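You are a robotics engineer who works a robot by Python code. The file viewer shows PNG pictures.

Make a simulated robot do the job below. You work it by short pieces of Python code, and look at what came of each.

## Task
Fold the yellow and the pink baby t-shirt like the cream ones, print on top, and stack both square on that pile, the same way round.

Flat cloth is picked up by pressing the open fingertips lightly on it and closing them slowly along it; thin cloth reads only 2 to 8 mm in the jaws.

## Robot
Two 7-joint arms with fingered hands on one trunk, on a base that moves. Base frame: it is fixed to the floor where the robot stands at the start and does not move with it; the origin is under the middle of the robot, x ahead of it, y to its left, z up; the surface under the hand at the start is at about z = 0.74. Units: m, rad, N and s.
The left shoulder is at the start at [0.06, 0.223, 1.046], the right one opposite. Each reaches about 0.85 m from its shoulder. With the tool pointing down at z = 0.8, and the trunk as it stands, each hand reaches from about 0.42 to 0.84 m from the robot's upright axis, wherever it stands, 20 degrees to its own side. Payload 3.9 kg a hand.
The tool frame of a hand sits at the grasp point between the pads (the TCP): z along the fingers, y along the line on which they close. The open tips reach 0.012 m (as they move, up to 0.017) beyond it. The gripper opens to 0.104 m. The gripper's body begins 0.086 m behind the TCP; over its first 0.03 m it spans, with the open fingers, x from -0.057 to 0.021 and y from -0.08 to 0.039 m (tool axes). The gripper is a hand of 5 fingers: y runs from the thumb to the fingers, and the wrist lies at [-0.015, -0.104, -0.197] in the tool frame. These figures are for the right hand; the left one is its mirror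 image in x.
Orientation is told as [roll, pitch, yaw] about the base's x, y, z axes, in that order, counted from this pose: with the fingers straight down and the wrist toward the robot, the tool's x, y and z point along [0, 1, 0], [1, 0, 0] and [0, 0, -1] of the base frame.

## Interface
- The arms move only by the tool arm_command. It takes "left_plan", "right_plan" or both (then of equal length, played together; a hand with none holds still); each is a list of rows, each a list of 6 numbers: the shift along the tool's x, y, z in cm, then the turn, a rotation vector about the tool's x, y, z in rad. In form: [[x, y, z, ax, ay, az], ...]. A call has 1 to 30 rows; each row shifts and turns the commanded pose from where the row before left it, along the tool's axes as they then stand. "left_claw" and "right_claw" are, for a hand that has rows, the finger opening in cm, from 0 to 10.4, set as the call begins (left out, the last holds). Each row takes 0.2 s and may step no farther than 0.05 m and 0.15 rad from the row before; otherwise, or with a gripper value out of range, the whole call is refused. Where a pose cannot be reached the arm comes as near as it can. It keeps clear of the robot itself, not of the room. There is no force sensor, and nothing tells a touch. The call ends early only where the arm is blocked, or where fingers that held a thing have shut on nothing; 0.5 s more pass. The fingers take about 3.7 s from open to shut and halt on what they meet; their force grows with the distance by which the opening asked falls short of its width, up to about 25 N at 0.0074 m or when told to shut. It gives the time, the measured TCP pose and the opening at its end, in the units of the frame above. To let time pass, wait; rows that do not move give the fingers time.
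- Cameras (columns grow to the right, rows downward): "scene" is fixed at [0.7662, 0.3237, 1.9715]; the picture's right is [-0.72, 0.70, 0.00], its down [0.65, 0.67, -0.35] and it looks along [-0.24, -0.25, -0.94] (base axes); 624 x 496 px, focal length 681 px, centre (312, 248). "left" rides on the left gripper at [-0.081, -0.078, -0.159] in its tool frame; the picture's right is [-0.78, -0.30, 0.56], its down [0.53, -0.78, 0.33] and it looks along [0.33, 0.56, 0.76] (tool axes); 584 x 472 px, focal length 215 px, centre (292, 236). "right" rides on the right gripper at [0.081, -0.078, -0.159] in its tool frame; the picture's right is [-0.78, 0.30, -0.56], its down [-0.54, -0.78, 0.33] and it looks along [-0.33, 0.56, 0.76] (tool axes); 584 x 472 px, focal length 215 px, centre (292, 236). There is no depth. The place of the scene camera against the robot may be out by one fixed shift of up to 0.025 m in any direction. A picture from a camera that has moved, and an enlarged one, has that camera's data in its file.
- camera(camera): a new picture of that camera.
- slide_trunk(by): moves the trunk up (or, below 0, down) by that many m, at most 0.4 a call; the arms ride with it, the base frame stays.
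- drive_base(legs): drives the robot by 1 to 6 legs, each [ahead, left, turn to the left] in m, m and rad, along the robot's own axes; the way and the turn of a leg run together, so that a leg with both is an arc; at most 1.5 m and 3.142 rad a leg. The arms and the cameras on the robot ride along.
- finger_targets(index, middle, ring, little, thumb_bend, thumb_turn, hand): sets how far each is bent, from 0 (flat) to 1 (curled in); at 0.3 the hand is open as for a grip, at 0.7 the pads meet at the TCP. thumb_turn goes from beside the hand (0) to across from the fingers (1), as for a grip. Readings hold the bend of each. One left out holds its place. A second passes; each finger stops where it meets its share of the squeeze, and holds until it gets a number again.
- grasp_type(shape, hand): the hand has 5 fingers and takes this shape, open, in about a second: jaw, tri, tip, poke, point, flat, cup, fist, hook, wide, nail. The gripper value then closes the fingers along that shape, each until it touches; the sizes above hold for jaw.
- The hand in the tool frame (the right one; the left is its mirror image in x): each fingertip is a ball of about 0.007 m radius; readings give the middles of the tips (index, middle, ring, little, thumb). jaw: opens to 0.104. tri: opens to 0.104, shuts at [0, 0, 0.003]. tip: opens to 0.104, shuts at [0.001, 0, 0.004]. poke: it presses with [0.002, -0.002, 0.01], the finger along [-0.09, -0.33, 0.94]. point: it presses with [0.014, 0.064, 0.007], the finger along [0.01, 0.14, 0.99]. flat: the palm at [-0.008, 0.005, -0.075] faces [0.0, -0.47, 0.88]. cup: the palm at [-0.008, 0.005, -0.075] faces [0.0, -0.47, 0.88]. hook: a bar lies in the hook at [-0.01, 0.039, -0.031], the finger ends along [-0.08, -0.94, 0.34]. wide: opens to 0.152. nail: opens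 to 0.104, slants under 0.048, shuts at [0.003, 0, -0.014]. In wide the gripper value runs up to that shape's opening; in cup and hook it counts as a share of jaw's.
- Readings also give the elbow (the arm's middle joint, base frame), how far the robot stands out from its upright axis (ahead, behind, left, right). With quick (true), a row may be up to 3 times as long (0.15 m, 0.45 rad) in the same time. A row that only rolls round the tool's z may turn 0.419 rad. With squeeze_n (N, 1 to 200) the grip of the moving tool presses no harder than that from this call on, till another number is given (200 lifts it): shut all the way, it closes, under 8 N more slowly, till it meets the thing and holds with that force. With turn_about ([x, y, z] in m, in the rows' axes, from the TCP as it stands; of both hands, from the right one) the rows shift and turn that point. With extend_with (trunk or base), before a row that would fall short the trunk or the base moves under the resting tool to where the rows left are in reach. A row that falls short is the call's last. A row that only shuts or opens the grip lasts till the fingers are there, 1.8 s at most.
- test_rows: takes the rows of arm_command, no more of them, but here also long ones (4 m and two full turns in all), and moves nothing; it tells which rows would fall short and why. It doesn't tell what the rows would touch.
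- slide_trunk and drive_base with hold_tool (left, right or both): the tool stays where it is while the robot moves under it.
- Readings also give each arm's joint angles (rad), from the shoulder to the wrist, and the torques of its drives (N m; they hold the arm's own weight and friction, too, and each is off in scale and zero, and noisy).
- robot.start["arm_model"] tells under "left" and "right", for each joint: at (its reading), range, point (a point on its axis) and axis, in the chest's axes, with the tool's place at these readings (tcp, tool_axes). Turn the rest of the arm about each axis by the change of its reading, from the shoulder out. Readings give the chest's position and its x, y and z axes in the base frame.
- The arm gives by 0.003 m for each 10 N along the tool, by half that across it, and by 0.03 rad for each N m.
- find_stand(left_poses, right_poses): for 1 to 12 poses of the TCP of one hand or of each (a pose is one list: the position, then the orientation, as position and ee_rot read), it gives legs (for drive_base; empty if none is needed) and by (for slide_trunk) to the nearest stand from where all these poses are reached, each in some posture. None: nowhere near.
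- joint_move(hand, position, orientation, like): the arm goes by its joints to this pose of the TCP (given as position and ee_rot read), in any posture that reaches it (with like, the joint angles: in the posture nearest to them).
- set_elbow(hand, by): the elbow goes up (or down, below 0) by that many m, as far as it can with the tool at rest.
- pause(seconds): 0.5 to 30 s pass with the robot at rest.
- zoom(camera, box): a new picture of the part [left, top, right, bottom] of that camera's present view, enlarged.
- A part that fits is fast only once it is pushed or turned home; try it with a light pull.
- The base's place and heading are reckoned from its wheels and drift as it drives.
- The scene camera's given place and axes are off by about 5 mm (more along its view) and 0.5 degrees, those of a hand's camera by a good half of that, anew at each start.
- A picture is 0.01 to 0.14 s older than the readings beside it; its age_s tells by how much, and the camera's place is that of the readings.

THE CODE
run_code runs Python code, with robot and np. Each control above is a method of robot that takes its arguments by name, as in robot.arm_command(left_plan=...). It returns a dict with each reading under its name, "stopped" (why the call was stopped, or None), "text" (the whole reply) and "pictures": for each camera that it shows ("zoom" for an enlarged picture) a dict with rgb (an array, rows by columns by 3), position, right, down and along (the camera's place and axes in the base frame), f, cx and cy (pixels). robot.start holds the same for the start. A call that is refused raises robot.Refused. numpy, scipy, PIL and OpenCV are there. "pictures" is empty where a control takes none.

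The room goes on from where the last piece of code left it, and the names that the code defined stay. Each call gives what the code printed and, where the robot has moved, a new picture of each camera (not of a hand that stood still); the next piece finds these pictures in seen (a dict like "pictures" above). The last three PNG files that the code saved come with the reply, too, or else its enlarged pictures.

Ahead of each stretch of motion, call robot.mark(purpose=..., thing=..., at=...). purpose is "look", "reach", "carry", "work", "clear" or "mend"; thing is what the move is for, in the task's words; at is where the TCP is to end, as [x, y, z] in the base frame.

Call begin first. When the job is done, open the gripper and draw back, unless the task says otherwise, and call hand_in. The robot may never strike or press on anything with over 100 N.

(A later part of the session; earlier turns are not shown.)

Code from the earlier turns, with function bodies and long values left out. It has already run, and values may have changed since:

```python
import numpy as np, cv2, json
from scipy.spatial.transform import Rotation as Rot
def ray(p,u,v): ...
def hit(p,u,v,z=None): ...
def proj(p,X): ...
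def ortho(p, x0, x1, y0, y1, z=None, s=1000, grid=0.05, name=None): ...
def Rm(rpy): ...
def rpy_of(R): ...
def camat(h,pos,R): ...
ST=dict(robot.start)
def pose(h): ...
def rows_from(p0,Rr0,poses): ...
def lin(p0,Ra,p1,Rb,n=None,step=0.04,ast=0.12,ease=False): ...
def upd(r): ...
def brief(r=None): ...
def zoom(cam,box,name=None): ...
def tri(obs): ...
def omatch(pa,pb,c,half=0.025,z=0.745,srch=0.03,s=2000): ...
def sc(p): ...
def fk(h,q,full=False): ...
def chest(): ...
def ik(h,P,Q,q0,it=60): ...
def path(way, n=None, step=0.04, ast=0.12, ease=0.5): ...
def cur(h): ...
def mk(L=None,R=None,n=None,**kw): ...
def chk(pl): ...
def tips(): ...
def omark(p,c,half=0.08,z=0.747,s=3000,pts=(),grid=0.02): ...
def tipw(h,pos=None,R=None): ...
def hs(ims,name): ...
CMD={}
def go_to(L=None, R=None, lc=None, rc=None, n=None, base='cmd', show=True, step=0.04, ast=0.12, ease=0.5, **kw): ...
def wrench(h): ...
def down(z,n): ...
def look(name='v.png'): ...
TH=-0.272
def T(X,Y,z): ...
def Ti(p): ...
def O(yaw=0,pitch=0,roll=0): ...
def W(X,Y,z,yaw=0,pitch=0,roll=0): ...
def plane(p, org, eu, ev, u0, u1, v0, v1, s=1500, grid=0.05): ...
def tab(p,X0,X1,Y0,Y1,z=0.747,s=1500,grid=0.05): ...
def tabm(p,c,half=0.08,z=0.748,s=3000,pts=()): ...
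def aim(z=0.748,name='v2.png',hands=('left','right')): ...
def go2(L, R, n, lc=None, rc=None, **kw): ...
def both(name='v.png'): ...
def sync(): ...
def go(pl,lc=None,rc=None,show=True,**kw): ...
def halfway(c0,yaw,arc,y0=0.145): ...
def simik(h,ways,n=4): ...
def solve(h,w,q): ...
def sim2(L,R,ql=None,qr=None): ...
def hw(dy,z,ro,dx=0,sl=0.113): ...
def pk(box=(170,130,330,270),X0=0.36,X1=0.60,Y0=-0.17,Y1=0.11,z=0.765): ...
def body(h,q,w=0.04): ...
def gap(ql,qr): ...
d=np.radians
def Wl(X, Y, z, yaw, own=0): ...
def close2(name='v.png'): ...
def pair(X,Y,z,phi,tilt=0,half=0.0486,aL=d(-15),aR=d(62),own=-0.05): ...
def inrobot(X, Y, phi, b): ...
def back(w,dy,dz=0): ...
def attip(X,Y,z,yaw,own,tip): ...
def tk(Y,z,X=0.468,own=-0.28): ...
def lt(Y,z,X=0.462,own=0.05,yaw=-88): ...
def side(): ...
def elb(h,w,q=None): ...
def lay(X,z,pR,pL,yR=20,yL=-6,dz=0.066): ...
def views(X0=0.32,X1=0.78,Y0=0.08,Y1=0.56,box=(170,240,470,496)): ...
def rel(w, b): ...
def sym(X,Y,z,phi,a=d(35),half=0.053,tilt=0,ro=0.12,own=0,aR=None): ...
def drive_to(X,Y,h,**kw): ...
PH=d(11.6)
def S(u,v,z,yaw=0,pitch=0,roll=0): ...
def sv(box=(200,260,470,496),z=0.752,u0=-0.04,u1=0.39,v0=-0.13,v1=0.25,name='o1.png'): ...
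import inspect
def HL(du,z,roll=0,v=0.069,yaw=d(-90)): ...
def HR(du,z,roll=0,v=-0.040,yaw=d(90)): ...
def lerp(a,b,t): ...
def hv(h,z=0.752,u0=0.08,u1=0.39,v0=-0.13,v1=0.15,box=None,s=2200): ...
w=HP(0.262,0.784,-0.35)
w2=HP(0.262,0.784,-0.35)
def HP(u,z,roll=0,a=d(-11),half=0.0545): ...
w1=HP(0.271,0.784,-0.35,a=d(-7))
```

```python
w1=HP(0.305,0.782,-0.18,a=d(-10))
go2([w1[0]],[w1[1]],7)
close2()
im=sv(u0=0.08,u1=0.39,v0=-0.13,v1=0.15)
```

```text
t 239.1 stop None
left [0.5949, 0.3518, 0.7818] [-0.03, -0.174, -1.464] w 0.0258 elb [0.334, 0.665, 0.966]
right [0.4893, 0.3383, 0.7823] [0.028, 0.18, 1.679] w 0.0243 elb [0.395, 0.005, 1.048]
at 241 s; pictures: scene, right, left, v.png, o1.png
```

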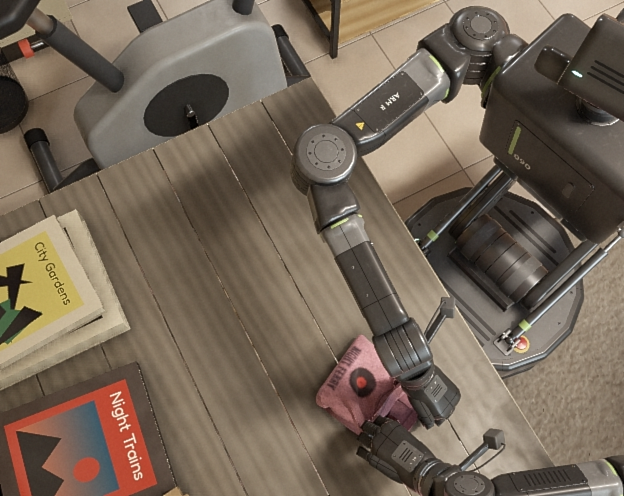

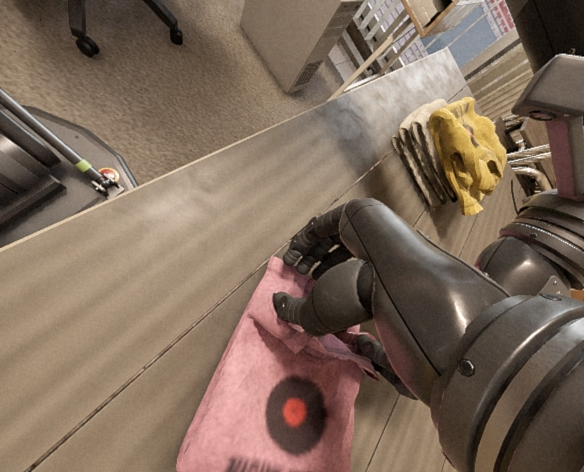

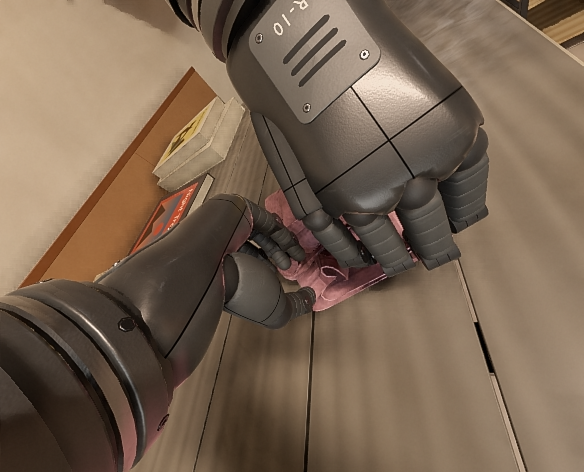

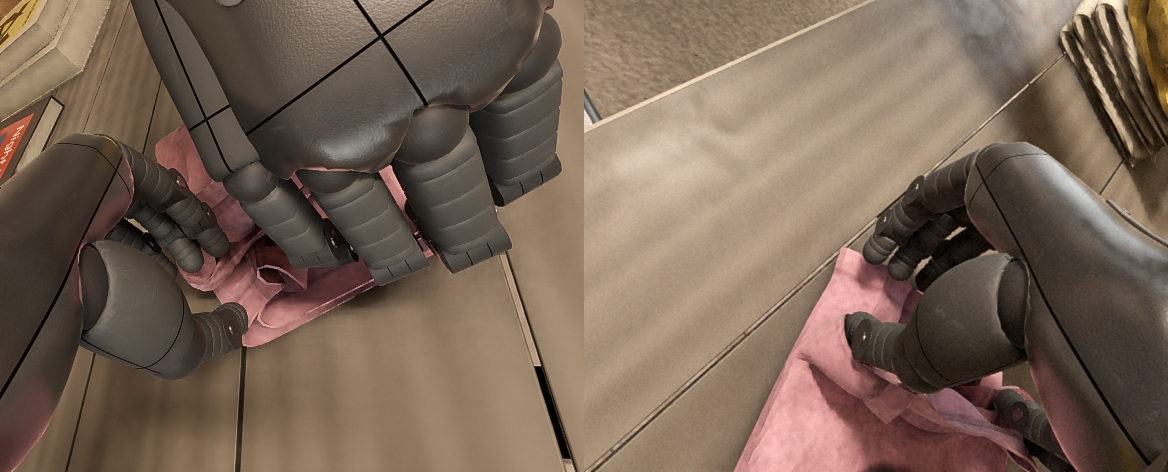

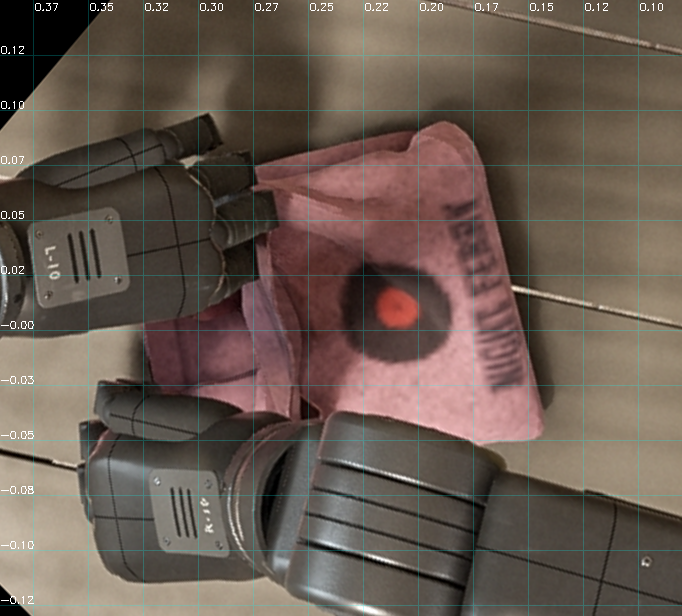

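```python
w1=HP(0.335,0.780,-0.05,a=d(-11));w2=HP(0.358,0.779,0,a=d(-11))
go2([w1[0],w2[0]],[w1[1],w2[1]],9)
close2()
im=sv(u0=0.08,u1=0.39,v0=-0.13,v1=0.15)
```

```text
t 243.3 stop None
left [0.5858, 0.4061, 0.7795] [0.002, -0.002, -1.449] w 0.0258 elb [0.32, 0.687, 0.984]
right [0.4802, 0.391, 0.7789] [-0.002, 0.002, 1.69] w 0.0243 elb [0.395, 0.016, 1.024]
at 244 s; pictures: scene, right, left, v.png, o1.png
```

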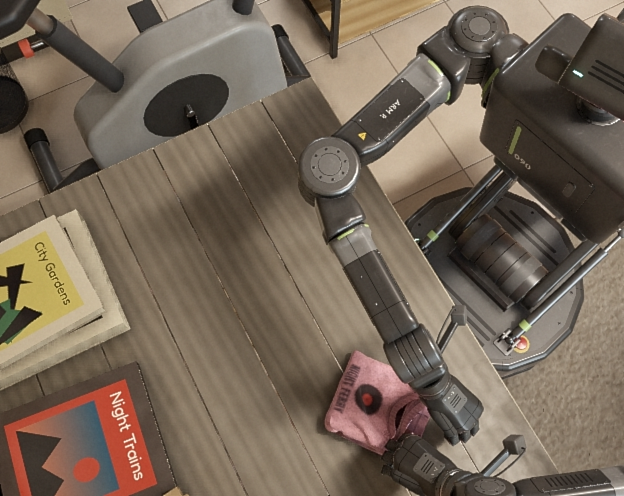

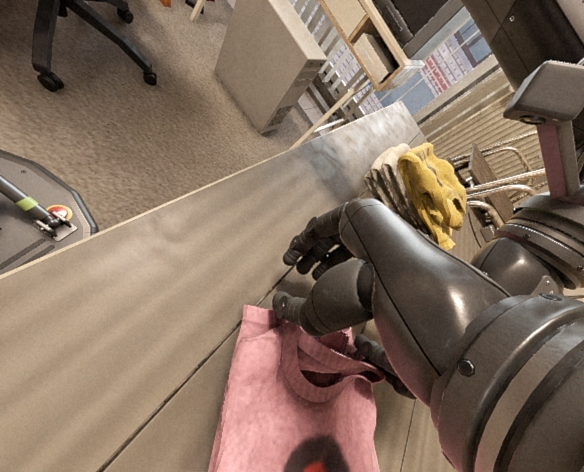

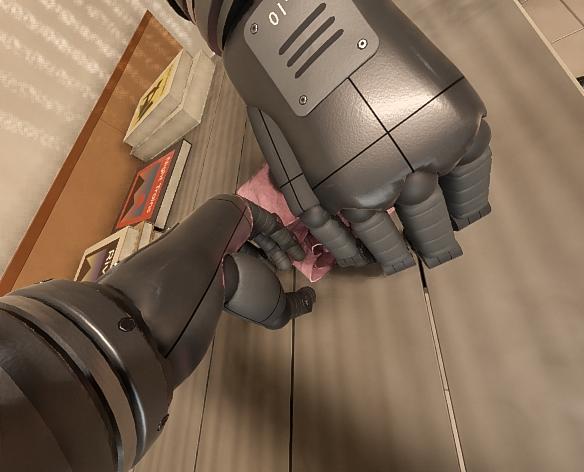

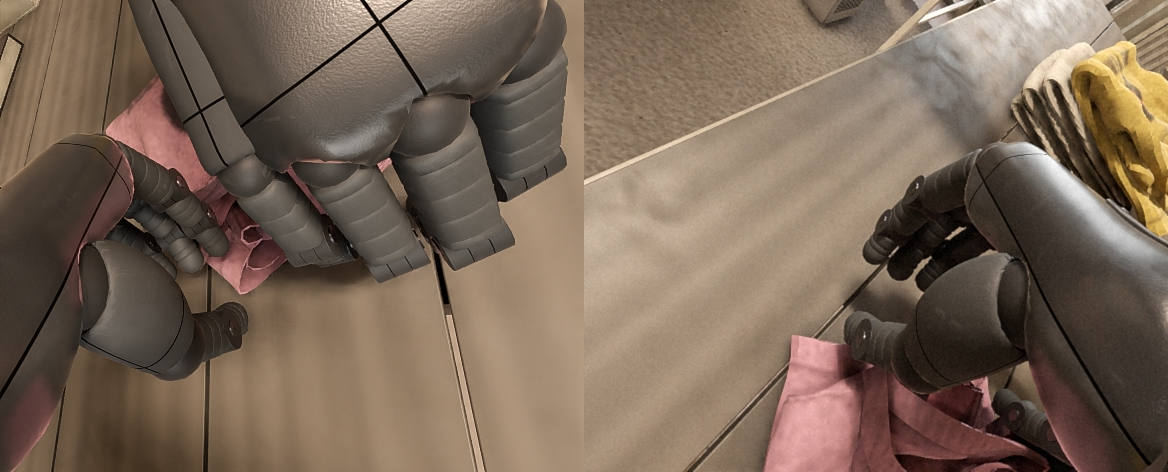

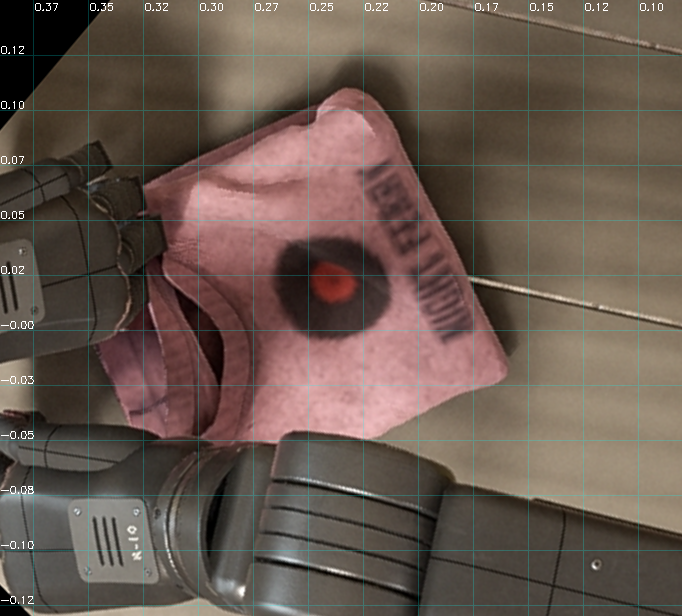

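```python
q=zoom('right',[210,270,420,472],'a.png')
q=zoom('scene',[310,340,450,480],'b.png')
q=zoom('left',[225,150,365,310],'c.png')
```

```text
at 244 s; pictures: a.png, b.png, c.png
```

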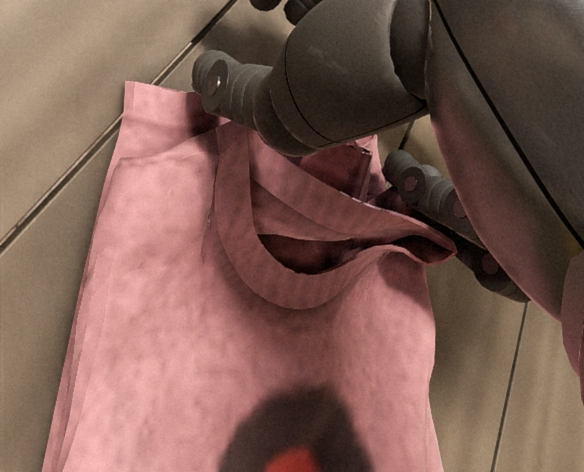

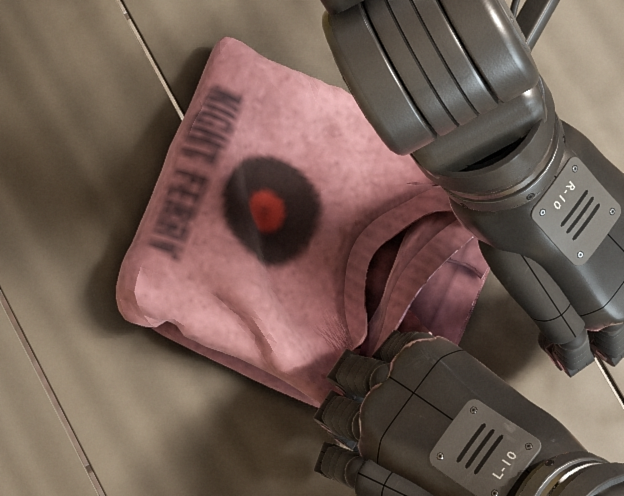

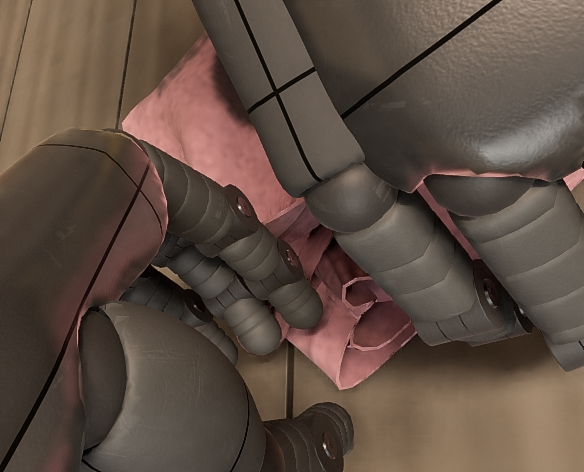

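```python
robot.mark(purpose="clear",thing="pink t-shirt",at=[float(x) for x in HP(0.41,0.815)[0][0]])
w1=HP(0.378,0.788,0,a=d(-11));w2=HP(0.41,0.812,0,a=d(-11))
go2([w1[0],w2[0]],[w1[1],w2[1]],8)
q=zoom('right',[190,290,420,472],'a.png')
q=zoom('scene',[310,340,460,490],'b.png')
q=zoom('left',[215,150,365,310],'c.png')
```

```text
t 245.5 stop None
left [0.5774, 0.459, 0.8119] [0.004, -0.002, -1.449] w 0.0258 elb [0.296, 0.714, 1.001]
right [0.4716, 0.4434, 0.8121] [-0.002, 0.002, 1.69] w 0.0243 elb [0.393, 0.064, 1.032]
at 246 s; pictures: scene, right, left, a.png, b.png, c.png
```

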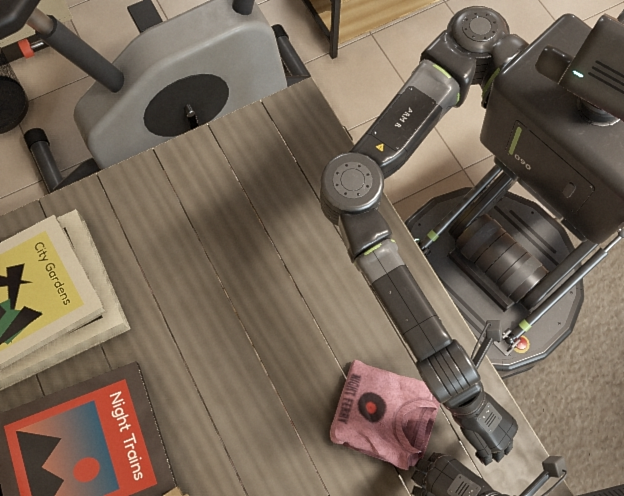

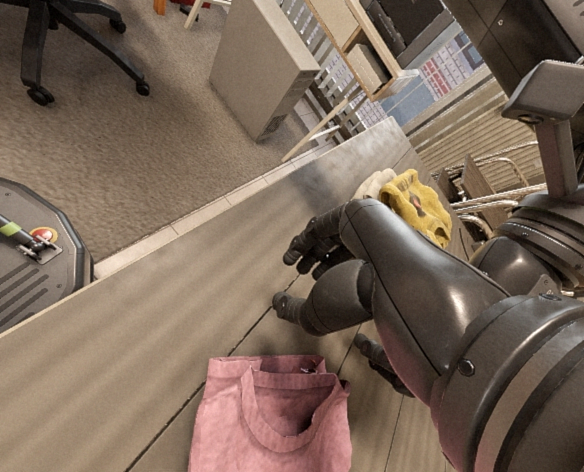

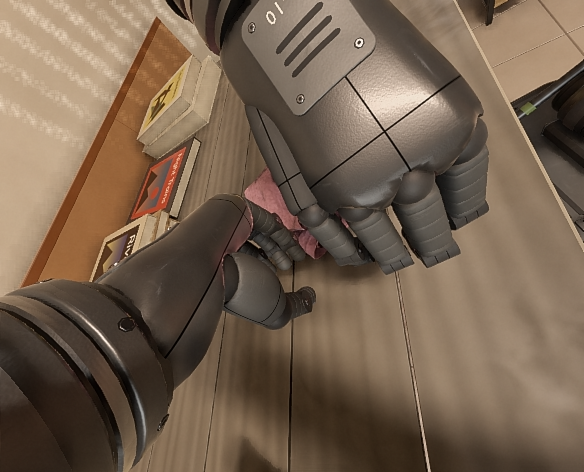

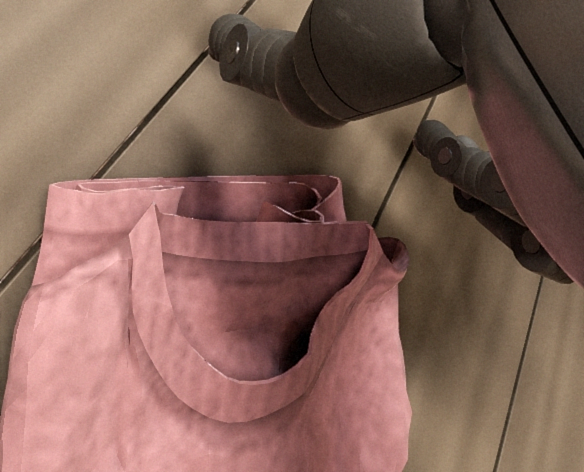

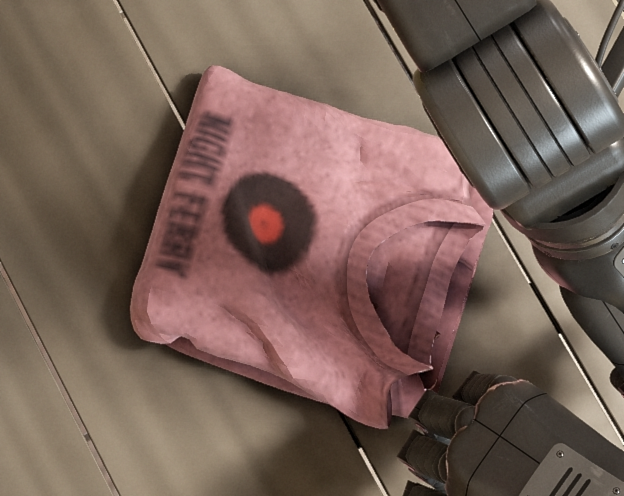

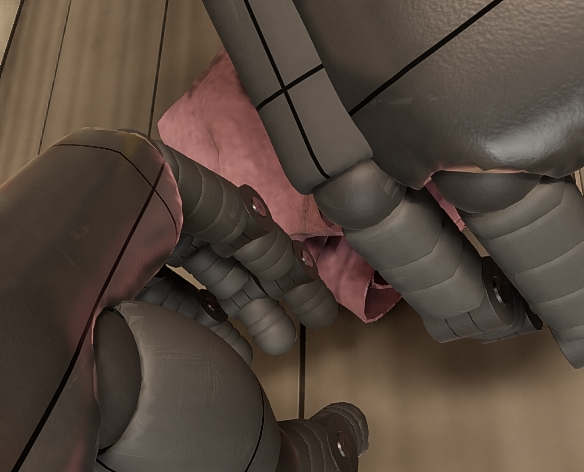

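```python
s=sc(zoom('scene',[310,340,460,490]))
a=tab(s,0.32,0.57,0.30,0.57,z=0.762,s=3000,grid=0.02)
q=zoom('right',[170,290,420,472])
b=tab(q,0.32,0.57,0.30,0.57,z=0.755,s=3000,grid=0.02)
hs([a,b],'o1.png')
```

```text
at 246 s; pictures: o1.png
```

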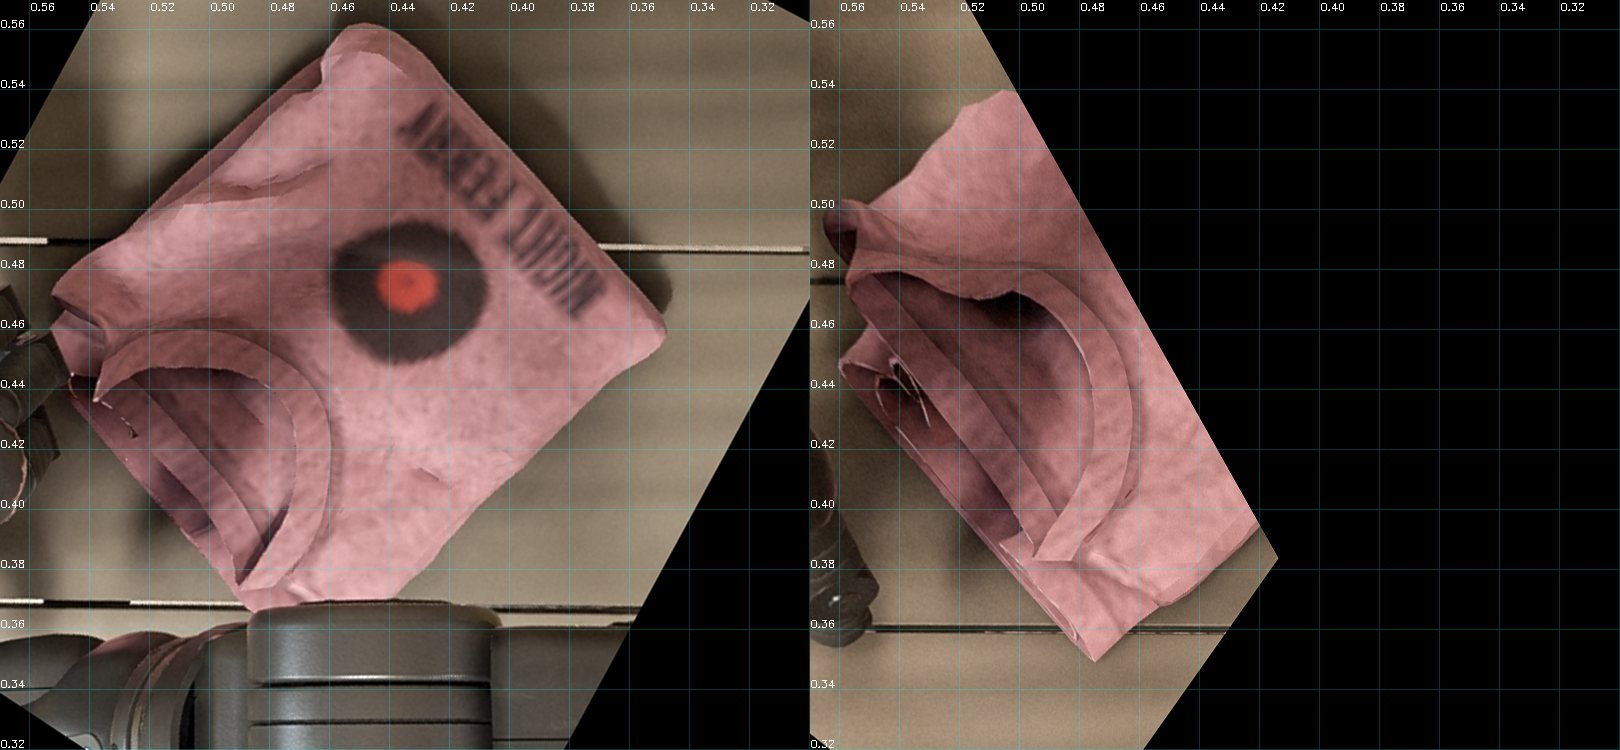

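```python
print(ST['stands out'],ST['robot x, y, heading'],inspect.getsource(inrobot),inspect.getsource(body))
AX=d(132);HC=np.array([0.399,0.517])  # hem centre
def PK(s,t,z,yaw,own=-0.05,ro=0,ax=None,hc=None,tilt=0):
    # s: distance inside from the hem, t: to the left of the axis, yaw relative to the axis
    ax=AX if ax is None else ax;hc=HC if hc is None else hc
    ea=np.array([np.cos(ax),np.sin(ax)]);el=np.array([-np.sin(ax),np.cos(ax)]);p=hc-s*ea+t*el
    R=Rot.from_euler('z',TH+ax)*Rot.from_euler('y',tilt)*Rot.from_euler('z',yaw)*Rot.from_euler('x',ro)*Rot.from_euler('y',own)
    return (T(p[0],p[1],z),R.as_euler('xyz'))
ql0=np.array([1.61,0.78,-1.54,1.98,0.87,-1.22,1.14]);qr0=np.array(ST['right_joint angles'])
for aL,aR in((-90,-15),(-100,-25),(-110,-35),(-90,-30),(-120,-45)):
    L=PK(0.042,0.047,0.7535,d(aL));R=PK(0.021,-0.045,0.7535,d(aR),own=0.03)
    print(aL,aR);sim2([L],[R],ql0,qr0)
    for b in((-0.05,0.85,d(-15)),(-0.05,0.95,d(-25)),(-0.05,0.75,d(-10))):
        L=rel(PK(0.042,0.047,0.85,d(aL),ax=0,hc=np.array([0.515,0.85])),b);R=rel(PK(0.021,-0.045,0.85,d(aR),own=0.03,ax=0,hc=np.array([0.515,0.85])),b)
        print('   ',np.round(b,2),end=' ');sim2([L],[R],np.array(ST['left_joint angles']),np.array([1.6,0.8,-1.5,2,0.9,-1.1,1.1]))
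```

```text
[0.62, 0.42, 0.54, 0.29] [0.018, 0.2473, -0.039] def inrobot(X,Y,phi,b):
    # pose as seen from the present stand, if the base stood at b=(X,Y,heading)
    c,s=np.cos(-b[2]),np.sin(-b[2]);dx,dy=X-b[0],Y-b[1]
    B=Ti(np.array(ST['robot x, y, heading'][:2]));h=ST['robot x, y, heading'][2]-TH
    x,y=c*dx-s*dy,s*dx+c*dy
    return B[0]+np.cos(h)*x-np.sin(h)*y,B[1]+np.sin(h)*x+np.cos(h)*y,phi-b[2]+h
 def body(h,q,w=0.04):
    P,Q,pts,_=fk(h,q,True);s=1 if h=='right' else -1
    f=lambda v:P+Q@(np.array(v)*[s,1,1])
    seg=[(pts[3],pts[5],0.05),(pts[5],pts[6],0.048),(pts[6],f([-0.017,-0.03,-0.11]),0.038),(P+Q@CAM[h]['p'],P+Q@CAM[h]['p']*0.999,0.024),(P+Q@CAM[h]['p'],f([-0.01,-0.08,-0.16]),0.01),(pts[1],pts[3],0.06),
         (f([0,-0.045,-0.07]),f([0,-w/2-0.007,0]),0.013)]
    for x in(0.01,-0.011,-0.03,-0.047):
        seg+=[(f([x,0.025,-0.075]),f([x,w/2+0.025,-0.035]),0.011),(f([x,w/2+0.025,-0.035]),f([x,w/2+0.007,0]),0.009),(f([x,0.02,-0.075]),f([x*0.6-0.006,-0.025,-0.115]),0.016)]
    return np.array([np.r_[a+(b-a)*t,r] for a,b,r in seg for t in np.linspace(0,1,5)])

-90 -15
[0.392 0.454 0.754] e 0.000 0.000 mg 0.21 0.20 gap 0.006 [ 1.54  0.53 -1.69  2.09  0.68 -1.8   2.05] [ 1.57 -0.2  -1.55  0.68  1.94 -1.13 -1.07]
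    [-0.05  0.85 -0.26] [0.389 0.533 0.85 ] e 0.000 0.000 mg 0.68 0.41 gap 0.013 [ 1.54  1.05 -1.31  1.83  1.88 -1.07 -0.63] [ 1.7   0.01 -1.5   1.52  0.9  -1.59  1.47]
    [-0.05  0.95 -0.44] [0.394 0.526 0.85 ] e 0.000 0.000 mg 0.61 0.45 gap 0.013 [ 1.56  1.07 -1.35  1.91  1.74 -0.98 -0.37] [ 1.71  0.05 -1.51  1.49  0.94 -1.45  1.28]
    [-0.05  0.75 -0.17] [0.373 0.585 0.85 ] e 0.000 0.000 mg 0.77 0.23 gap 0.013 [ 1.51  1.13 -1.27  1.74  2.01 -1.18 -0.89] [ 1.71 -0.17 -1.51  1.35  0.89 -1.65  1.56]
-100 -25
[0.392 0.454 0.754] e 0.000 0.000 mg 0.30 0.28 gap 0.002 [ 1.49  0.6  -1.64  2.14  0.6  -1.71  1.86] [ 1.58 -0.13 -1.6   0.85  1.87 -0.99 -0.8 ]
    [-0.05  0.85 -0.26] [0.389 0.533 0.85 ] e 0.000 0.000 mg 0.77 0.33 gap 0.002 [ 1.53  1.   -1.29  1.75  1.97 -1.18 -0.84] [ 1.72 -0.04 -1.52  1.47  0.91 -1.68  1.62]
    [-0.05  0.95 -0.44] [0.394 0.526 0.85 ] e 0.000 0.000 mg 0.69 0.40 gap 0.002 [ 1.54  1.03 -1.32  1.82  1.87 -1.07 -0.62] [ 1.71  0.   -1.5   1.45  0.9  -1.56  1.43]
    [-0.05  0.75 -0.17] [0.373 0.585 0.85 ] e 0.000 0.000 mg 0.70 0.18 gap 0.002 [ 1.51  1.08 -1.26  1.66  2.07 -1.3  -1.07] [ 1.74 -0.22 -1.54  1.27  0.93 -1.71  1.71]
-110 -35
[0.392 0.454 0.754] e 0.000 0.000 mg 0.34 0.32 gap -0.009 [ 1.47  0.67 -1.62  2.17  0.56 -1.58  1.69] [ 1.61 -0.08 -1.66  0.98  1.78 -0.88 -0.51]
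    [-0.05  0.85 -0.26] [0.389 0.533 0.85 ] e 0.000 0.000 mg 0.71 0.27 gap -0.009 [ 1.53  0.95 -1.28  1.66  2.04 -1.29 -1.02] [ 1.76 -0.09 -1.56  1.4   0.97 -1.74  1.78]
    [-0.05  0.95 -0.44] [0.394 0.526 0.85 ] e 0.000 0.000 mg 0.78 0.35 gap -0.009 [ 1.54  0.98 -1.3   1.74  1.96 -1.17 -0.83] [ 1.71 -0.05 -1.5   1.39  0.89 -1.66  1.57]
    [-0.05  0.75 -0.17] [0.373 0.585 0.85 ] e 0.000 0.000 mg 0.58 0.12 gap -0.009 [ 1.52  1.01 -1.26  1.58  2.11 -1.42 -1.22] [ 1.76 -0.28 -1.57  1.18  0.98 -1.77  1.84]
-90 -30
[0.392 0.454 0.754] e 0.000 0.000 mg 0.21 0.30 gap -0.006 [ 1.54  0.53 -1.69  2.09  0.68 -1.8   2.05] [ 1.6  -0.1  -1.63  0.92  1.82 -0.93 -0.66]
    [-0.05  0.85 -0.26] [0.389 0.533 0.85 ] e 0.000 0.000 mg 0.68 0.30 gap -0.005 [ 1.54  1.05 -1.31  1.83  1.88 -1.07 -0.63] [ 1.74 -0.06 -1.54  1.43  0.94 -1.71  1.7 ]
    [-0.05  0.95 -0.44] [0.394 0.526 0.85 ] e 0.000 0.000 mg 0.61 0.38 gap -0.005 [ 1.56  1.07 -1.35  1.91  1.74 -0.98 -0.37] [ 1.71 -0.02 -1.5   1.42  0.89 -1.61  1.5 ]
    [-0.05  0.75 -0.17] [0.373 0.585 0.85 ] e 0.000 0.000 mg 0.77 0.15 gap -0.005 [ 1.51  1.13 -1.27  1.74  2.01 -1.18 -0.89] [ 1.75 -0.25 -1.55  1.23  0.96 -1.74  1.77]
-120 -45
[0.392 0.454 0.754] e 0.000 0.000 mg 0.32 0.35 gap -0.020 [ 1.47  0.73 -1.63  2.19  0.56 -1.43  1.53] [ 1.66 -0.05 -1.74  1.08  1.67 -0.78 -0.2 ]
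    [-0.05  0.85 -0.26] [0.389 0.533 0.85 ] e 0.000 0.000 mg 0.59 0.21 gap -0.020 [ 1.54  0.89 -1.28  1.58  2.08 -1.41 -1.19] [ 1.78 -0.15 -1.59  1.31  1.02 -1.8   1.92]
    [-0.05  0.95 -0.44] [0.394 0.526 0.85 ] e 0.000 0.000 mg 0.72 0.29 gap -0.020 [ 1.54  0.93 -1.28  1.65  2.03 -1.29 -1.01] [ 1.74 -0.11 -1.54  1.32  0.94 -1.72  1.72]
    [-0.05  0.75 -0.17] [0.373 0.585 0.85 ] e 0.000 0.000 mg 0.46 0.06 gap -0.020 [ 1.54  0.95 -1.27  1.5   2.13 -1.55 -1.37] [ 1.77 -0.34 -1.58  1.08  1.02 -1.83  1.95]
at 246 s; pictures: none, as the robot has not moved
```

```python
qrA=np.array([1.6,0.3,-1.55,1.4,1.7,-1.0,-0.5]);qrB=np.array([1.6,0.5,-1.5,1.8,0.9,-1.1,1.1]);qlB=np.array([1.54,1.0,-1.3,1.8,1.8,-1.0,-0.5])
def ev(L,R,ql,qr):
    ql,el,ml=solve('left',L,ql);qr,er,mr=solve('right',R,qr)
    return round(max(el,er),3),round(ml,2),round(mr,2),round(gap(ql,qr),3),ql.round(2),qr.round(2)
for aL,aR in((-90,-10),(-90,0),(-80,0),(-75,10),(-65,10),(-65,20)):
    print(aL,aR)
    L=PK(0.042,0.047,0.7535,d(aL));R=PK(0.021,-0.045,0.7535,d(aR),own=0.0)
    for b in((-0.049,0.243,d(13.3)),(-0.05,0.3,d(40)),(-0.05,0.4,d(40)),(-0.05,0.3,d(55)),(-0.05,0.45,d(30))):
        print('  g',np.round(b,2),*ev(rel(L,b),rel(R,b),ql0,qrA))
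    for b in((-0.05,0.85,d(-15)),(-0.05,0.85,d(0)),(-0.05,0.95,d(-15))):
        L=rel(PK(0.042,0.047,0.85,d(aL),ax=0,hc=np.array([0.515,0.85])),b);R=rel(PK(0.021,-0.045,0.85,d(aR),own=0.0,ax=0,hc=np.array([0.515,0.85])),b)
        print('  p',np.round(b,2),*ev(L,R,qlB,qrB))
```

```text
-90 -10
  g [-0.05  0.24  0.23] 0.0 0.21 0.16 0.002 [ 1.54  0.53 -1.69  2.09  0.68 -1.8   2.05] [ 1.54 -0.24 -1.46  0.58  1.91 -1.21 -1.21]
  g [-0.05  0.3   0.7 ] 0.0 0.24 0.92 0.019 [ 1.5  -0.16 -1.67  1.64  0.64 -1.72  1.82] [ 1.5   0.79 -1.49  1.6   1.82 -0.98 -0.78]
  g [-0.05  0.4   0.7 ] 0.038 0.02 0.68 0.003 [ 1.52 -0.38 -1.73  1.48  0.71 -1.76  1.94] [ 1.47  1.09 -1.5   1.83  1.87 -0.96 -0.86]
  g [-0.05  0.3   0.96] 0.027 0.02 0.67 0.014 [ 1.32 -0.38 -1.59  1.44  0.46 -1.67  1.54] [ 1.48  1.23 -1.53  1.84  1.84 -0.87 -0.73]
  g [-0.05  0.45  0.52] 0.032 0.02 0.75 0.003 [ 1.62 -0.38 -1.79  1.48  0.87 -1.77  2.14] [ 1.48  0.95 -1.49  1.76  1.89 -1.04 -0.96]
  p [-0.05  0.85 -0.26] 0.0 0.68 0.45 0.019 [ 1.53  1.05 -1.3   1.83  1.87 -1.08 -0.63] [ 1.71  0.04 -1.51  1.56  0.88 -1.54  1.42]
  p [-0.05  0.85  0.  ] 0.0 0.86 0.35 0.019 [ 1.58  0.63 -1.33  1.59  1.86 -1.15 -0.71] [ 1.7   0.39 -1.5   1.84  0.88 -1.66  1.57]
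  p [-0.05  0.95 -0.26] 0.0 0.76 0.54 0.019 [ 1.58  0.78 -1.35  1.75  1.73 -1.03 -0.42] [ 1.71  0.32 -1.51  1.72  0.91 -1.46  1.32]
-90 0
  g [-0.05  0.24  0.23] 0.026 0.21 0.02 0.006 [ 1.54  0.53 -1.69  2.09  0.68 -1.8   2.05] [ 1.57 -0.38 -1.5   0.21  2.04 -1.38 -1.54]
  g [-0.05  0.3   0.7 ] 0.0 0.24 0.92 0.02 [ 1.5  -0.16 -1.67  1.64  0.64 -1.72  1.82] [ 1.49  0.75 -1.46  1.51  1.91 -1.09 -0.99]
  g [-0.05  0.4   0.7 ] 0.038 0.02 0.75 -0.005 [ 1.52 -0.38 -1.73  1.48  0.71 -1.76  1.94] [ 1.46  1.04 -1.47  1.76  1.95 -1.08 -1.06]
  g [-0.05  0.3   0.96] 0.027 0.02 0.75 0.006 [ 1.32 -0.38 -1.59  1.44  0.46 -1.67  1.54] [ 1.46  1.19 -1.49  1.77  1.94 -0.98 -0.95]
  g [-0.05  0.45  0.52] 0.032 0.02 0.82 -0.005 [ 1.62 -0.38 -1.79  1.48  0.87 -1.77  2.14] [ 1.47  0.9  -1.46  1.69  1.96 -1.16 -1.14]
  p [-0.05  0.85 -0.26] 0.0 0.68 0.5 0.02 [ 1.53  1.05 -1.3   1.83  1.87 -1.08 -0.63] [ 1.71  0.1  -1.52  1.6   0.91 -1.42  1.26]
  p [-0.05  0.85  0.  ] 0.0 0.86 0.47 0.02 [ 1.58  0.63 -1.33  1.59  1.86 -1.15 -0.71] [ 1.7   0.44 -1.5   1.87  0.9  -1.53  1.41]
  p [-0.05  0.95 -0.26] 0.0 0.76 0.67 0.02 [ 1.58  0.78 -1.35  1.75  1.73 -1.03 -0.42] [ 1.71  0.37 -1.51  1.73  0.95 -1.34  1.15]
-80 0
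  g [-0.05  0.24  0.23] 0.026 0.13 0.02 -0.006 [ 1.58  0.47 -1.72  2.03  0.78 -1.87  2.22] [ 1.57 -0.38 -1.5   0.21  2.04 -1.38 -1.54]
  g [-0.05  0.3   0.7 ] 0.0 0.18 0.92 0.025 [ 1.52 -0.22 -1.69  1.57  0.71 -1.79  1.97] [ 1.49  0.75 -1.46  1.51  1.91 -1.09 -0.99]
  g [-0.05  0.4   0.7 ] 0.08 0.02 0.75 -0.024 [ 1.58 -0.38 -1.77  1.4   0.84 -1.8   2.11] [ 1.46  1.04 -1.47  1.76  1.95 -1.08 -1.06]
  g [-0.05  0.3   0.96] 0.07 0.02 0.75 -0.011 [ 1.41 -0.38 -1.65  1.37  0.57 -1.73  1.75] [ 1.46  1.19 -1.49  1.77  1.94 -0.98 -0.95]
  g [-0.05  0.45  0.52] 0.07 0.02 0.82 -0.023 [ 1.66 -0.38 -1.82  1.39  0.99 -1.81  2.28] [ 1.47  0.9  -1.46  1.69  1.96 -1.16 -1.14]
  p [-0.05  0.85 -0.26] 0.0 0.6 0.5 0.025 [ 1.54  1.09 -1.32  1.91  1.75 -0.99 -0.39] [ 1.71  0.1  -1.52  1.6   0.91 -1.42  1.26]
  p [-0.05  0.85  0.  ] 0.0 0.83 0.47 0.025 [ 1.58  0.67 -1.35  1.68  1.75 -1.06 -0.47] [ 1.7   0.44 -1.5   1.87  0.9  -1.53  1.41]
  p [-0.05  0.95 -0.26] 0.0 0.68 0.67 0.025 [ 1.6   0.81 -1.39  1.84  1.59 -0.97 -0.15] [ 1.71  0.37 -1.51  1.73  0.95 -1.34  1.15]
-75 10
  g [-0.05  0.24  0.23] 0.081 0.17 0.11 -0.006 [ 1.68  0.42 -1.83  2.    0.9  -1.84  2.36] [ 1.56 -0.29 -1.48  0.36  2.01 -1.45 -1.6 ]
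  g [-0.05  0.3   0.7 ] 0.0 0.15 0.79 0.023 [ 1.53 -0.25 -1.7   1.52  0.75 -1.83  2.04] [ 1.49  0.69 -1.44  1.42  1.96 -1.21 -1.19]
  g [-0.05  0.4   0.7 ] 0.099 0.02 0.81 -0.023 [ 1.6  -0.38 -1.79  1.36  0.91 -1.82  2.19] [ 1.46  0.99 -1.45  1.69  1.99 -1.2  -1.23]
  g [-0.05  0.3   0.96] 0.091 0.02 0.82 -0.014 [ 1.44 -0.38 -1.68  1.34  0.63 -1.76  1.85] [ 1.45  1.14 -1.46  1.69  2.   -1.1  -1.14]
  g [-0.05  0.45  0.52] 0.087 0.02 0.73 -0.034 [ 1.67 -0.38 -1.84  1.35  1.06 -1.83  2.35] [ 1.47  0.85 -1.45  1.62  1.99 -1.28 -1.31]
  p [-0.05  0.85 -0.26] 0.0 0.56 0.54 0.023 [ 1.55  1.11 -1.34  1.95  1.67 -0.96 -0.26] [ 1.71  0.14 -1.52  1.61  0.96 -1.3   1.09]
  p [-0.05  0.85  0.  ] 0.0 0.79 0.6 0.023 [ 1.59  0.69 -1.37  1.72  1.68 -1.02 -0.34] [ 1.71  0.5  -1.51  1.88  0.93 -1.41  1.24]
  p [-0.05  0.95 -0.26] 0.0 0.64 0.79 0.023 [ 1.61  0.82 -1.4   1.88  1.5  -0.95 -0.01] [ 1.72  0.41 -1.52  1.72  1.02 -1.22  0.96]
-65 10
  g [-0.05  0.24  0.23] 0.081 0.2 0.11 -0.011 [ 1.78  0.34 -1.93  1.92  1.08 -1.81  2.55] [ 1.56 -0.29 -1.48  0.36  2.01 -1.45 -1.6 ]
  g [-0.05  0.3   0.7 ] 0.0 0.09 0.79 0.017 [ 1.54 -0.31 -1.71  1.43  0.82 -1.89  2.17] [ 1.49  0.69 -1.44  1.42  1.96 -1.21 -1.19]
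  g [-0.05  0.4   0.7 ] 0.133 0.02 0.81 -0.012 [ 1.64 -0.38 -1.82  1.28  1.03 -1.86  2.34] [ 1.46  0.99 -1.45  1.69  1.99 -1.2  -1.23]
  g [-0.05  0.3   0.96] 0.131 0.02 0.82 0.009 [ 1.51 -0.38 -1.73  1.26  0.76 -1.81  2.02] [ 1.45  1.14 -1.46  1.69  2.   -1.1  -1.14]
  g [-0.05  0.45  0.52] 0.117 0.02 0.73 -0.019 [ 1.7  -0.38 -1.86  1.26  1.17 -1.86  2.47] [ 1.47  0.85 -1.45  1.62  1.99 -1.28 -1.31]
  p [-0.05  0.85 -0.26] 0.0 0.48 0.54 0.029 [ 1.57  1.13 -1.37  2.03  1.5  -0.93  0.03] [ 1.71  0.14 -1.52  1.61  0.96 -1.3   1.09]
  p [-0.05  0.85  0.  ] 0.0 0.71 0.6 0.029 [ 1.62  0.71 -1.41  1.81  1.53 -0.96 -0.07] [ 1.71  0.5  -1.51  1.88  0.93 -1.41  1.24]
  p [-0.05  0.95 -0.26] 0.0 0.57 0.79 0.029 [ 1.63  0.83 -1.43  1.95  1.33 -0.96  0.29] [ 1.72  0.41 -1.52  1.72  1.02 -1.22  0.96]
-65 20
  g [-0.05  0.24  0.23] 0.077 0.2 0.12 -0.016 [ 1.78  0.34 -1.93  1.92  1.08 -1.81  2.55] [ 1.57 -0.28 -1.49  0.4   2.02 -1.51 -1.72]
  g [-0.05  0.3   0.7 ] 0.0 0.09 0.67 0.019 [ 1.54 -0.31 -1.71  1.43  0.82 -1.89  2.17] [ 1.5   0.64 -1.44  1.33  2.   -1.34 -1.36]
  g [-0.05  0.4   0.7 ] 0.133 0.02 0.69 -0.004 [ 1.64 -0.38 -1.82  1.28  1.03 -1.86  2.34] [ 1.46  0.94 -1.45  1.62  2.02 -1.31 -1.39]
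  g [-0.05  0.3   0.96] 0.131 0.02 0.79 0.015 [ 1.51 -0.38 -1.73  1.26  0.76 -1.81  2.02] [ 1.45  1.08 -1.44  1.62  2.04 -1.22 -1.31]
  g [-0.05  0.45  0.52] 0.117 0.02 0.62 -0.019 [ 1.7  -0.38 -1.86  1.26  1.17 -1.86  2.47] [ 1.48  0.79 -1.45  1.55  2.01 -1.39 -1.46]
  p [-0.05  0.85 -0.26] 0.0 0.48 0.58 0.021 [ 1.57  1.13 -1.37  2.03  1.5  -0.93  0.03] [ 1.72  0.18 -1.52  1.6   1.04 -1.19  0.9 ]
  p [-0.05  0.85  0.  ] 0.0 0.71 0.63 0.021 [ 1.62  0.71 -1.41  1.81  1.53 -0.96 -0.07] [ 1.71  0.54 -1.51  1.88  0.99 -1.28  1.06]
  p [-0.05  0.95 -0.26] 0.0 0.57 0.81 0.021 [ 1.63  0.83 -1.43  1.95  1.33 -0.96  0.29] [ 1.72  0.44 -1.52  1.7   1.12 -1.11  0.74]
at 246 s; pictures: none, as the robot has not moved
```

```python
B1=(-0.05,0.25,d(35))
print(Ti(pose('left')[0]),Ti(pose('right')[0]))
sim2([rel(CMD['left'],B1)],[rel(CMD['right'],B1)])
GL=lambda z,**k:PK(0.042,0.05,z,d(-90),**k)
GR=lambda z,**k:PK(0.021,-0.05,z,d(-10),own=0.0,**k)
Lw=[Wl(0.42,0.65,0.84,d(-55)),Wl(0.34,0.65,0.86,d(-20)),Wl(0.30,0.55,0.85,d(15)),Wl(0.345,0.47,0.825,d(37),-0.03),GL(0.80)]
Rw=[Wl(0.345,0.51,0.825,d(113)),Wl(0.41,0.475,0.83,d(115)),Wl(0.455,0.50,0.825,d(119)),Wl(0.452,0.53,0.815,d(121)),GR(0.805)]
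def dens(w0,ws,k=3):
    out=[];p=w0
    for w in ws:
        out+=[lerp(p,w,t) for t in np.arange(1,k+1)/k];p=w
    return out
sim2([rel(w,B1) for w in dens(CMD['left'],Lw)],[rel(w,B1) for w in dens(CMD['right'],Rw)])
```

```text
[0.43285796 0.59724848 0.8119    ] [0.33513871 0.55379795 0.8121    ]
[0.528 0.386 0.812] e 0.000 0.000 mg 0.67 0.79 gap 0.028 [ 1.59  0.27 -1.36  0.99  1.93 -1.33 -1.15] [ 1.79  0.45 -1.73  1.73  1.64 -0.79 -0.11]
[0.531 0.404 0.821] e 0.000 0.000 mg 0.70 0.74 gap 0.027 [ 1.6   0.32 -1.35  1.03  1.93 -1.31 -1.09] [ 1.8   0.5  -1.72  1.77  1.65 -0.8  -0.12]
[0.533 0.423 0.831] e 0.000 0.000 mg 0.71 0.70 gap 0.038 [ 1.61  0.37 -1.35  1.05  1.92 -1.29 -1.04] [ 1.81  0.54 -1.72  1.81  1.66 -0.81 -0.13]
[0.535 0.441 0.84 ] e 0.000 0.000 mg 0.73 0.66 gap 0.056 [ 1.63  0.41 -1.34  1.08  1.92 -1.28 -0.99] [ 1.81  0.59 -1.72  1.85  1.67 -0.82 -0.14]
[0.511 0.451 0.847] e 0.000 0.000 mg 0.87 0.69 gap 0.041 [ 1.63  0.57 -1.38  1.35  1.83 -1.14 -0.67] [ 1.8   0.64 -1.7   1.82  1.73 -0.84 -0.25]
[0.486 0.461 0.853] e 0.000 0.000 mg 0.94 0.72 gap 0.054 [ 1.66  0.69 -1.43  1.57  1.71 -1.03 -0.34] [ 1.79  0.68 -1.68  1.79  1.79 -0.87 -0.36]
[0.461 0.471 0.86 ] e 0.000 0.000 mg 0.75 0.76 gap 0.087 [ 1.71  0.8  -1.48  1.77  1.55 -0.98  0.  ] [ 1.78  0.72 -1.66  1.75  1.85 -0.91 -0.47]
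[0.436 0.445 0.857] e 0.000 0.000 mg 0.56 0.85 gap 0.067 [ 1.74  0.8  -1.53  1.96  1.3  -1.    0.48] [ 1.77  0.69 -1.64  1.66  1.89 -0.94 -0.56]
[0.412 0.419 0.853] e 0.000 0.000 mg 0.41 0.93 gap 0.054 [ 1.75  0.75 -1.55  2.11  1.08 -1.14  0.91] [ 1.75  0.66 -1.63  1.57  1.93 -0.97 -0.65]
[0.387 0.393 0.85 ] e 0.000 0.000 mg 0.30 0.89 gap 0.062 [ 1.75  0.65 -1.57  2.21  0.95 -1.35  1.28] [ 1.74  0.62 -1.61  1.48  1.97 -1.01 -0.73]
[0.391 0.362 0.842] e 0.000 0.000 mg 0.33 0.89 gap 0.045 [ 1.74  0.51 -1.58  2.18  0.89 -1.48  1.49] [ 1.73  0.59 -1.61  1.44  1.97 -1.01 -0.75]
[0.395 0.332 0.833] e 0.000 0.000 mg 0.39 0.88 gap 0.042 [ 1.72  0.36 -1.6   2.12  0.86 -1.61  1.66] [ 1.72  0.55 -1.61  1.4   1.98 -1.02 -0.77]
[0.399 0.302 0.825] e 0.000 0.000 mg 0.32 0.88 gap 0.049 [ 1.75  0.21 -1.65  2.03  0.88 -1.68  1.85] [ 1.71  0.52 -1.61  1.36  1.98 -1.02 -0.79]
[0.411 0.291 0.817] e 0.000 0.000 mg 0.34 0.88 gap 0.043 [ 1.75  0.16 -1.69  1.96  0.87 -1.67  1.88] [ 1.71  0.51 -1.61  1.36  1.98 -1.02 -0.8 ]
[0.423 0.28  0.808] e 0.000 0.000 mg 0.35 0.88 gap 0.036 [ 1.74  0.11 -1.7   1.89  0.86 -1.66  1.89] [ 1.7   0.5  -1.61  1.35  1.98 -1.02 -0.81]
[0.434 0.269 0.8  ] e 0.000 0.000 mg 0.35 0.88 gap 0.027 [ 1.73  0.05 -1.71  1.81  0.85 -1.66  1.9 ] [ 1.7   0.5  -1.61  1.34  1.98 -1.02 -0.82]
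at 246 s; pictures: none, as the robot has not moved
```

```python
robot.mark(purpose="reach",thing="folded pink t-shirt, collar end",at=[float(x) for x in GL(0.7535)[0]])
r=drive_to(*B1,hold_tool='both')
print(ST['left_joint angles'],ST['right_joint angles'])
sim2(dens(CMD['left'],Lw,2),dens(CMD['right'],Rw,2))
print(go2(Lw,Rw,22,test=True))
```

```text
[0.002040610363135089, 0.006754235680392891, 0.3778652381980153]
t 249.4 stop None
left [0.5748, 0.4658, 0.8123] [0.0, 0.002, -1.438] w 0.0256 elb [0.27, 0.659, 0.997]
right [0.4696, 0.449, 0.812] [-0.007, 0.0, 1.7] w 0.0243 elb [0.478, 0.067, 1.048]
base [-0.04931068  0.24900688  0.        ] 0.625 [0.69, 0.42, 0.34, 0.42]
[1.576, 0.274, -1.344, 0.939, 1.944, -1.347, -1.208] [1.758, 0.407, -1.702, 1.667, 1.627, -0.822, -0.119]
[0.424 0.627 0.826] e 0.000 0.000 mg 0.68 0.78 gap 0.030 [ 1.59  0.33 -1.34  0.96  1.94 -1.33 -1.14] [ 1.77  0.48 -1.7   1.73  1.64 -0.83 -0.13]
[0.42 0.65 0.84] e 0.000 0.000 mg 0.71 0.71 gap 0.056 [ 1.61  0.38 -1.33  0.98  1.93 -1.3  -1.06] [ 1.78  0.56 -1.69  1.8   1.66 -0.84 -0.15]
[0.38 0.65 0.85] e 0.000 0.000 mg 0.92 0.75 gap 0.044 [ 1.62  0.62 -1.39  1.4   1.81 -1.09 -0.58] [ 1.77  0.63 -1.67  1.76  1.75 -0.88 -0.31]
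[0.34 0.65 0.86] e 0.000 0.000 mg 0.81 0.81 gap 0.087 [ 1.68  0.79 -1.47  1.71  1.59 -0.97 -0.07] [ 1.76  0.69 -1.64  1.71  1.83 -0.93 -0.46]
[0.32  0.6   0.855] e 0.000 0.000 mg 0.52 0.94 gap 0.058 [ 1.72  0.79 -1.55  1.99  1.2  -1.02  0.64] [ 1.73  0.64 -1.62  1.57  1.89 -0.98 -0.6 ]
[0.3  0.55 0.85] e 0.000 0.000 mg 0.33 0.91 gap 0.062 [ 1.73  0.68 -1.57  2.18  0.95 -1.3   1.23] [ 1.71  0.58 -1.59  1.43  1.95 -1.03 -0.73]
[0.322 0.51  0.837] e 0.000 0.000 mg 0.38 0.91 gap 0.041 [ 1.71  0.47 -1.59  2.13  0.86 -1.5   1.54] [ 1.7   0.53 -1.59  1.37  1.96 -1.04 -0.76]
[0.345 0.47  0.825] e 0.000 0.000 mg 0.34 0.88 gap 0.049 [ 1.7   0.24 -1.62  2.02  0.84 -1.67  1.79] [ 1.69  0.48 -1.59  1.31  1.96 -1.04 -0.79]
[0.367 0.461 0.812] e 0.000 0.000 mg 0.35 0.87 gap 0.040 [ 1.68  0.17 -1.65  1.92  0.81 -1.66  1.82] [ 1.68  0.47 -1.59  1.29  1.96 -1.04 -0.81]
[0.39  0.452 0.8  ] e 0.000 0.000 mg 0.35 0.86 gap 0.027 [ 1.66  0.09 -1.67  1.8   0.79 -1.66  1.84] [ 1.67  0.46 -1.59  1.28  1.96 -1.04 -0.82]
left_plan 22 max step 2.65 0.115
right_plan 22 max step 1.78 0.014
every row is in reach
left fingertips at the last pose, as now bent (base frame): [[0.517, 0.334, 0.797], [0.509, 0.35, 0.798], [0.502, 0.364, 0.8], [0.497, 0.379, 0.813], [0.479, 0.322, 0.796]]
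right fingertips at the last pose, as now bent (base frame): [[0.566, 0.411, 0.801], [0.583, 0.416, 0.801], [0.599, 0.422, 0.805], [0.613, 0.427, 0.817], [0.583, 0.375, 0.802]]
None
at 249 s; pictures: scene, right, left
```

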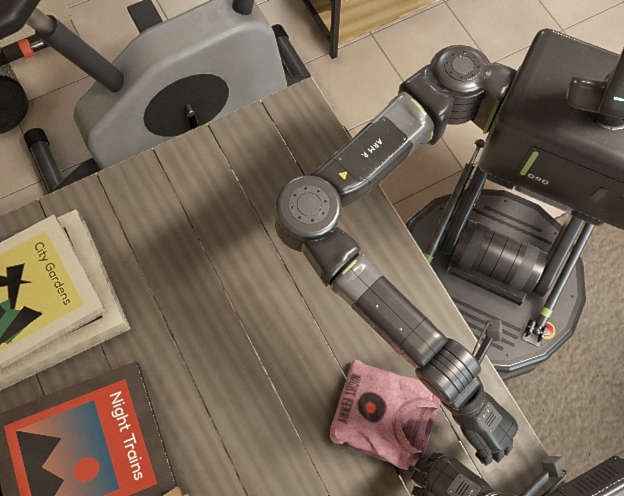

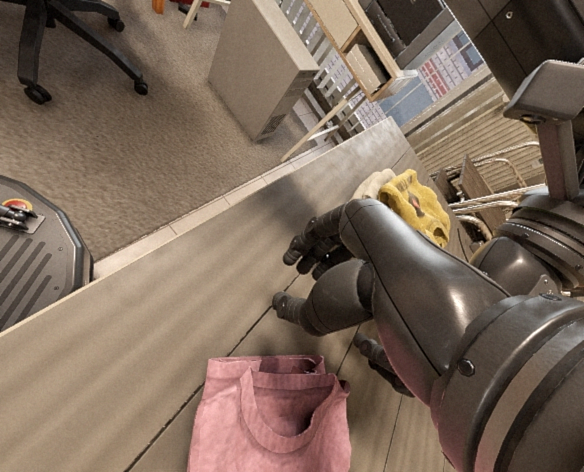

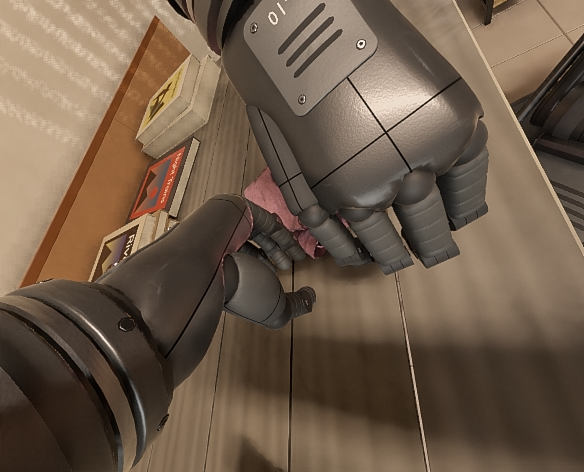

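```python
HC=HC+np.array([-0.004,0.0052]);AX=AX+0.01
Lw[-1]=GL(0.792);Rw[-1]=GR(0.802)
go2(Lw,Rw,22,lc=3.6,rc=4.4)
print(ST['left_joint angles'],ST['right_joint angles'],gap(np.array(ST['left_joint angles']),np.array(ST['right_joint angles'])))
aim(0.752)
close2()
```

```text
t 255.0 stop None
left [0.4947, 0.337, 0.792] [0.0, -0.049, 0.473] w 0.0369 elb [0.297, 0.61, 1.007]
right [0.5748, 0.4015, 0.8017] [0.002, 0.004, 1.862] w 0.0428 elb [0.477, 0.055, 1.022]
[1.63, 0.108, -1.656, 1.82, 0.761, -1.676, 1.84] [1.669, 0.442, -1.583, 1.274, 1.95, -1.042, -0.81] 0.02810714865157589
at 255 s; pictures: scene, right, left, v2.png, v.png
```

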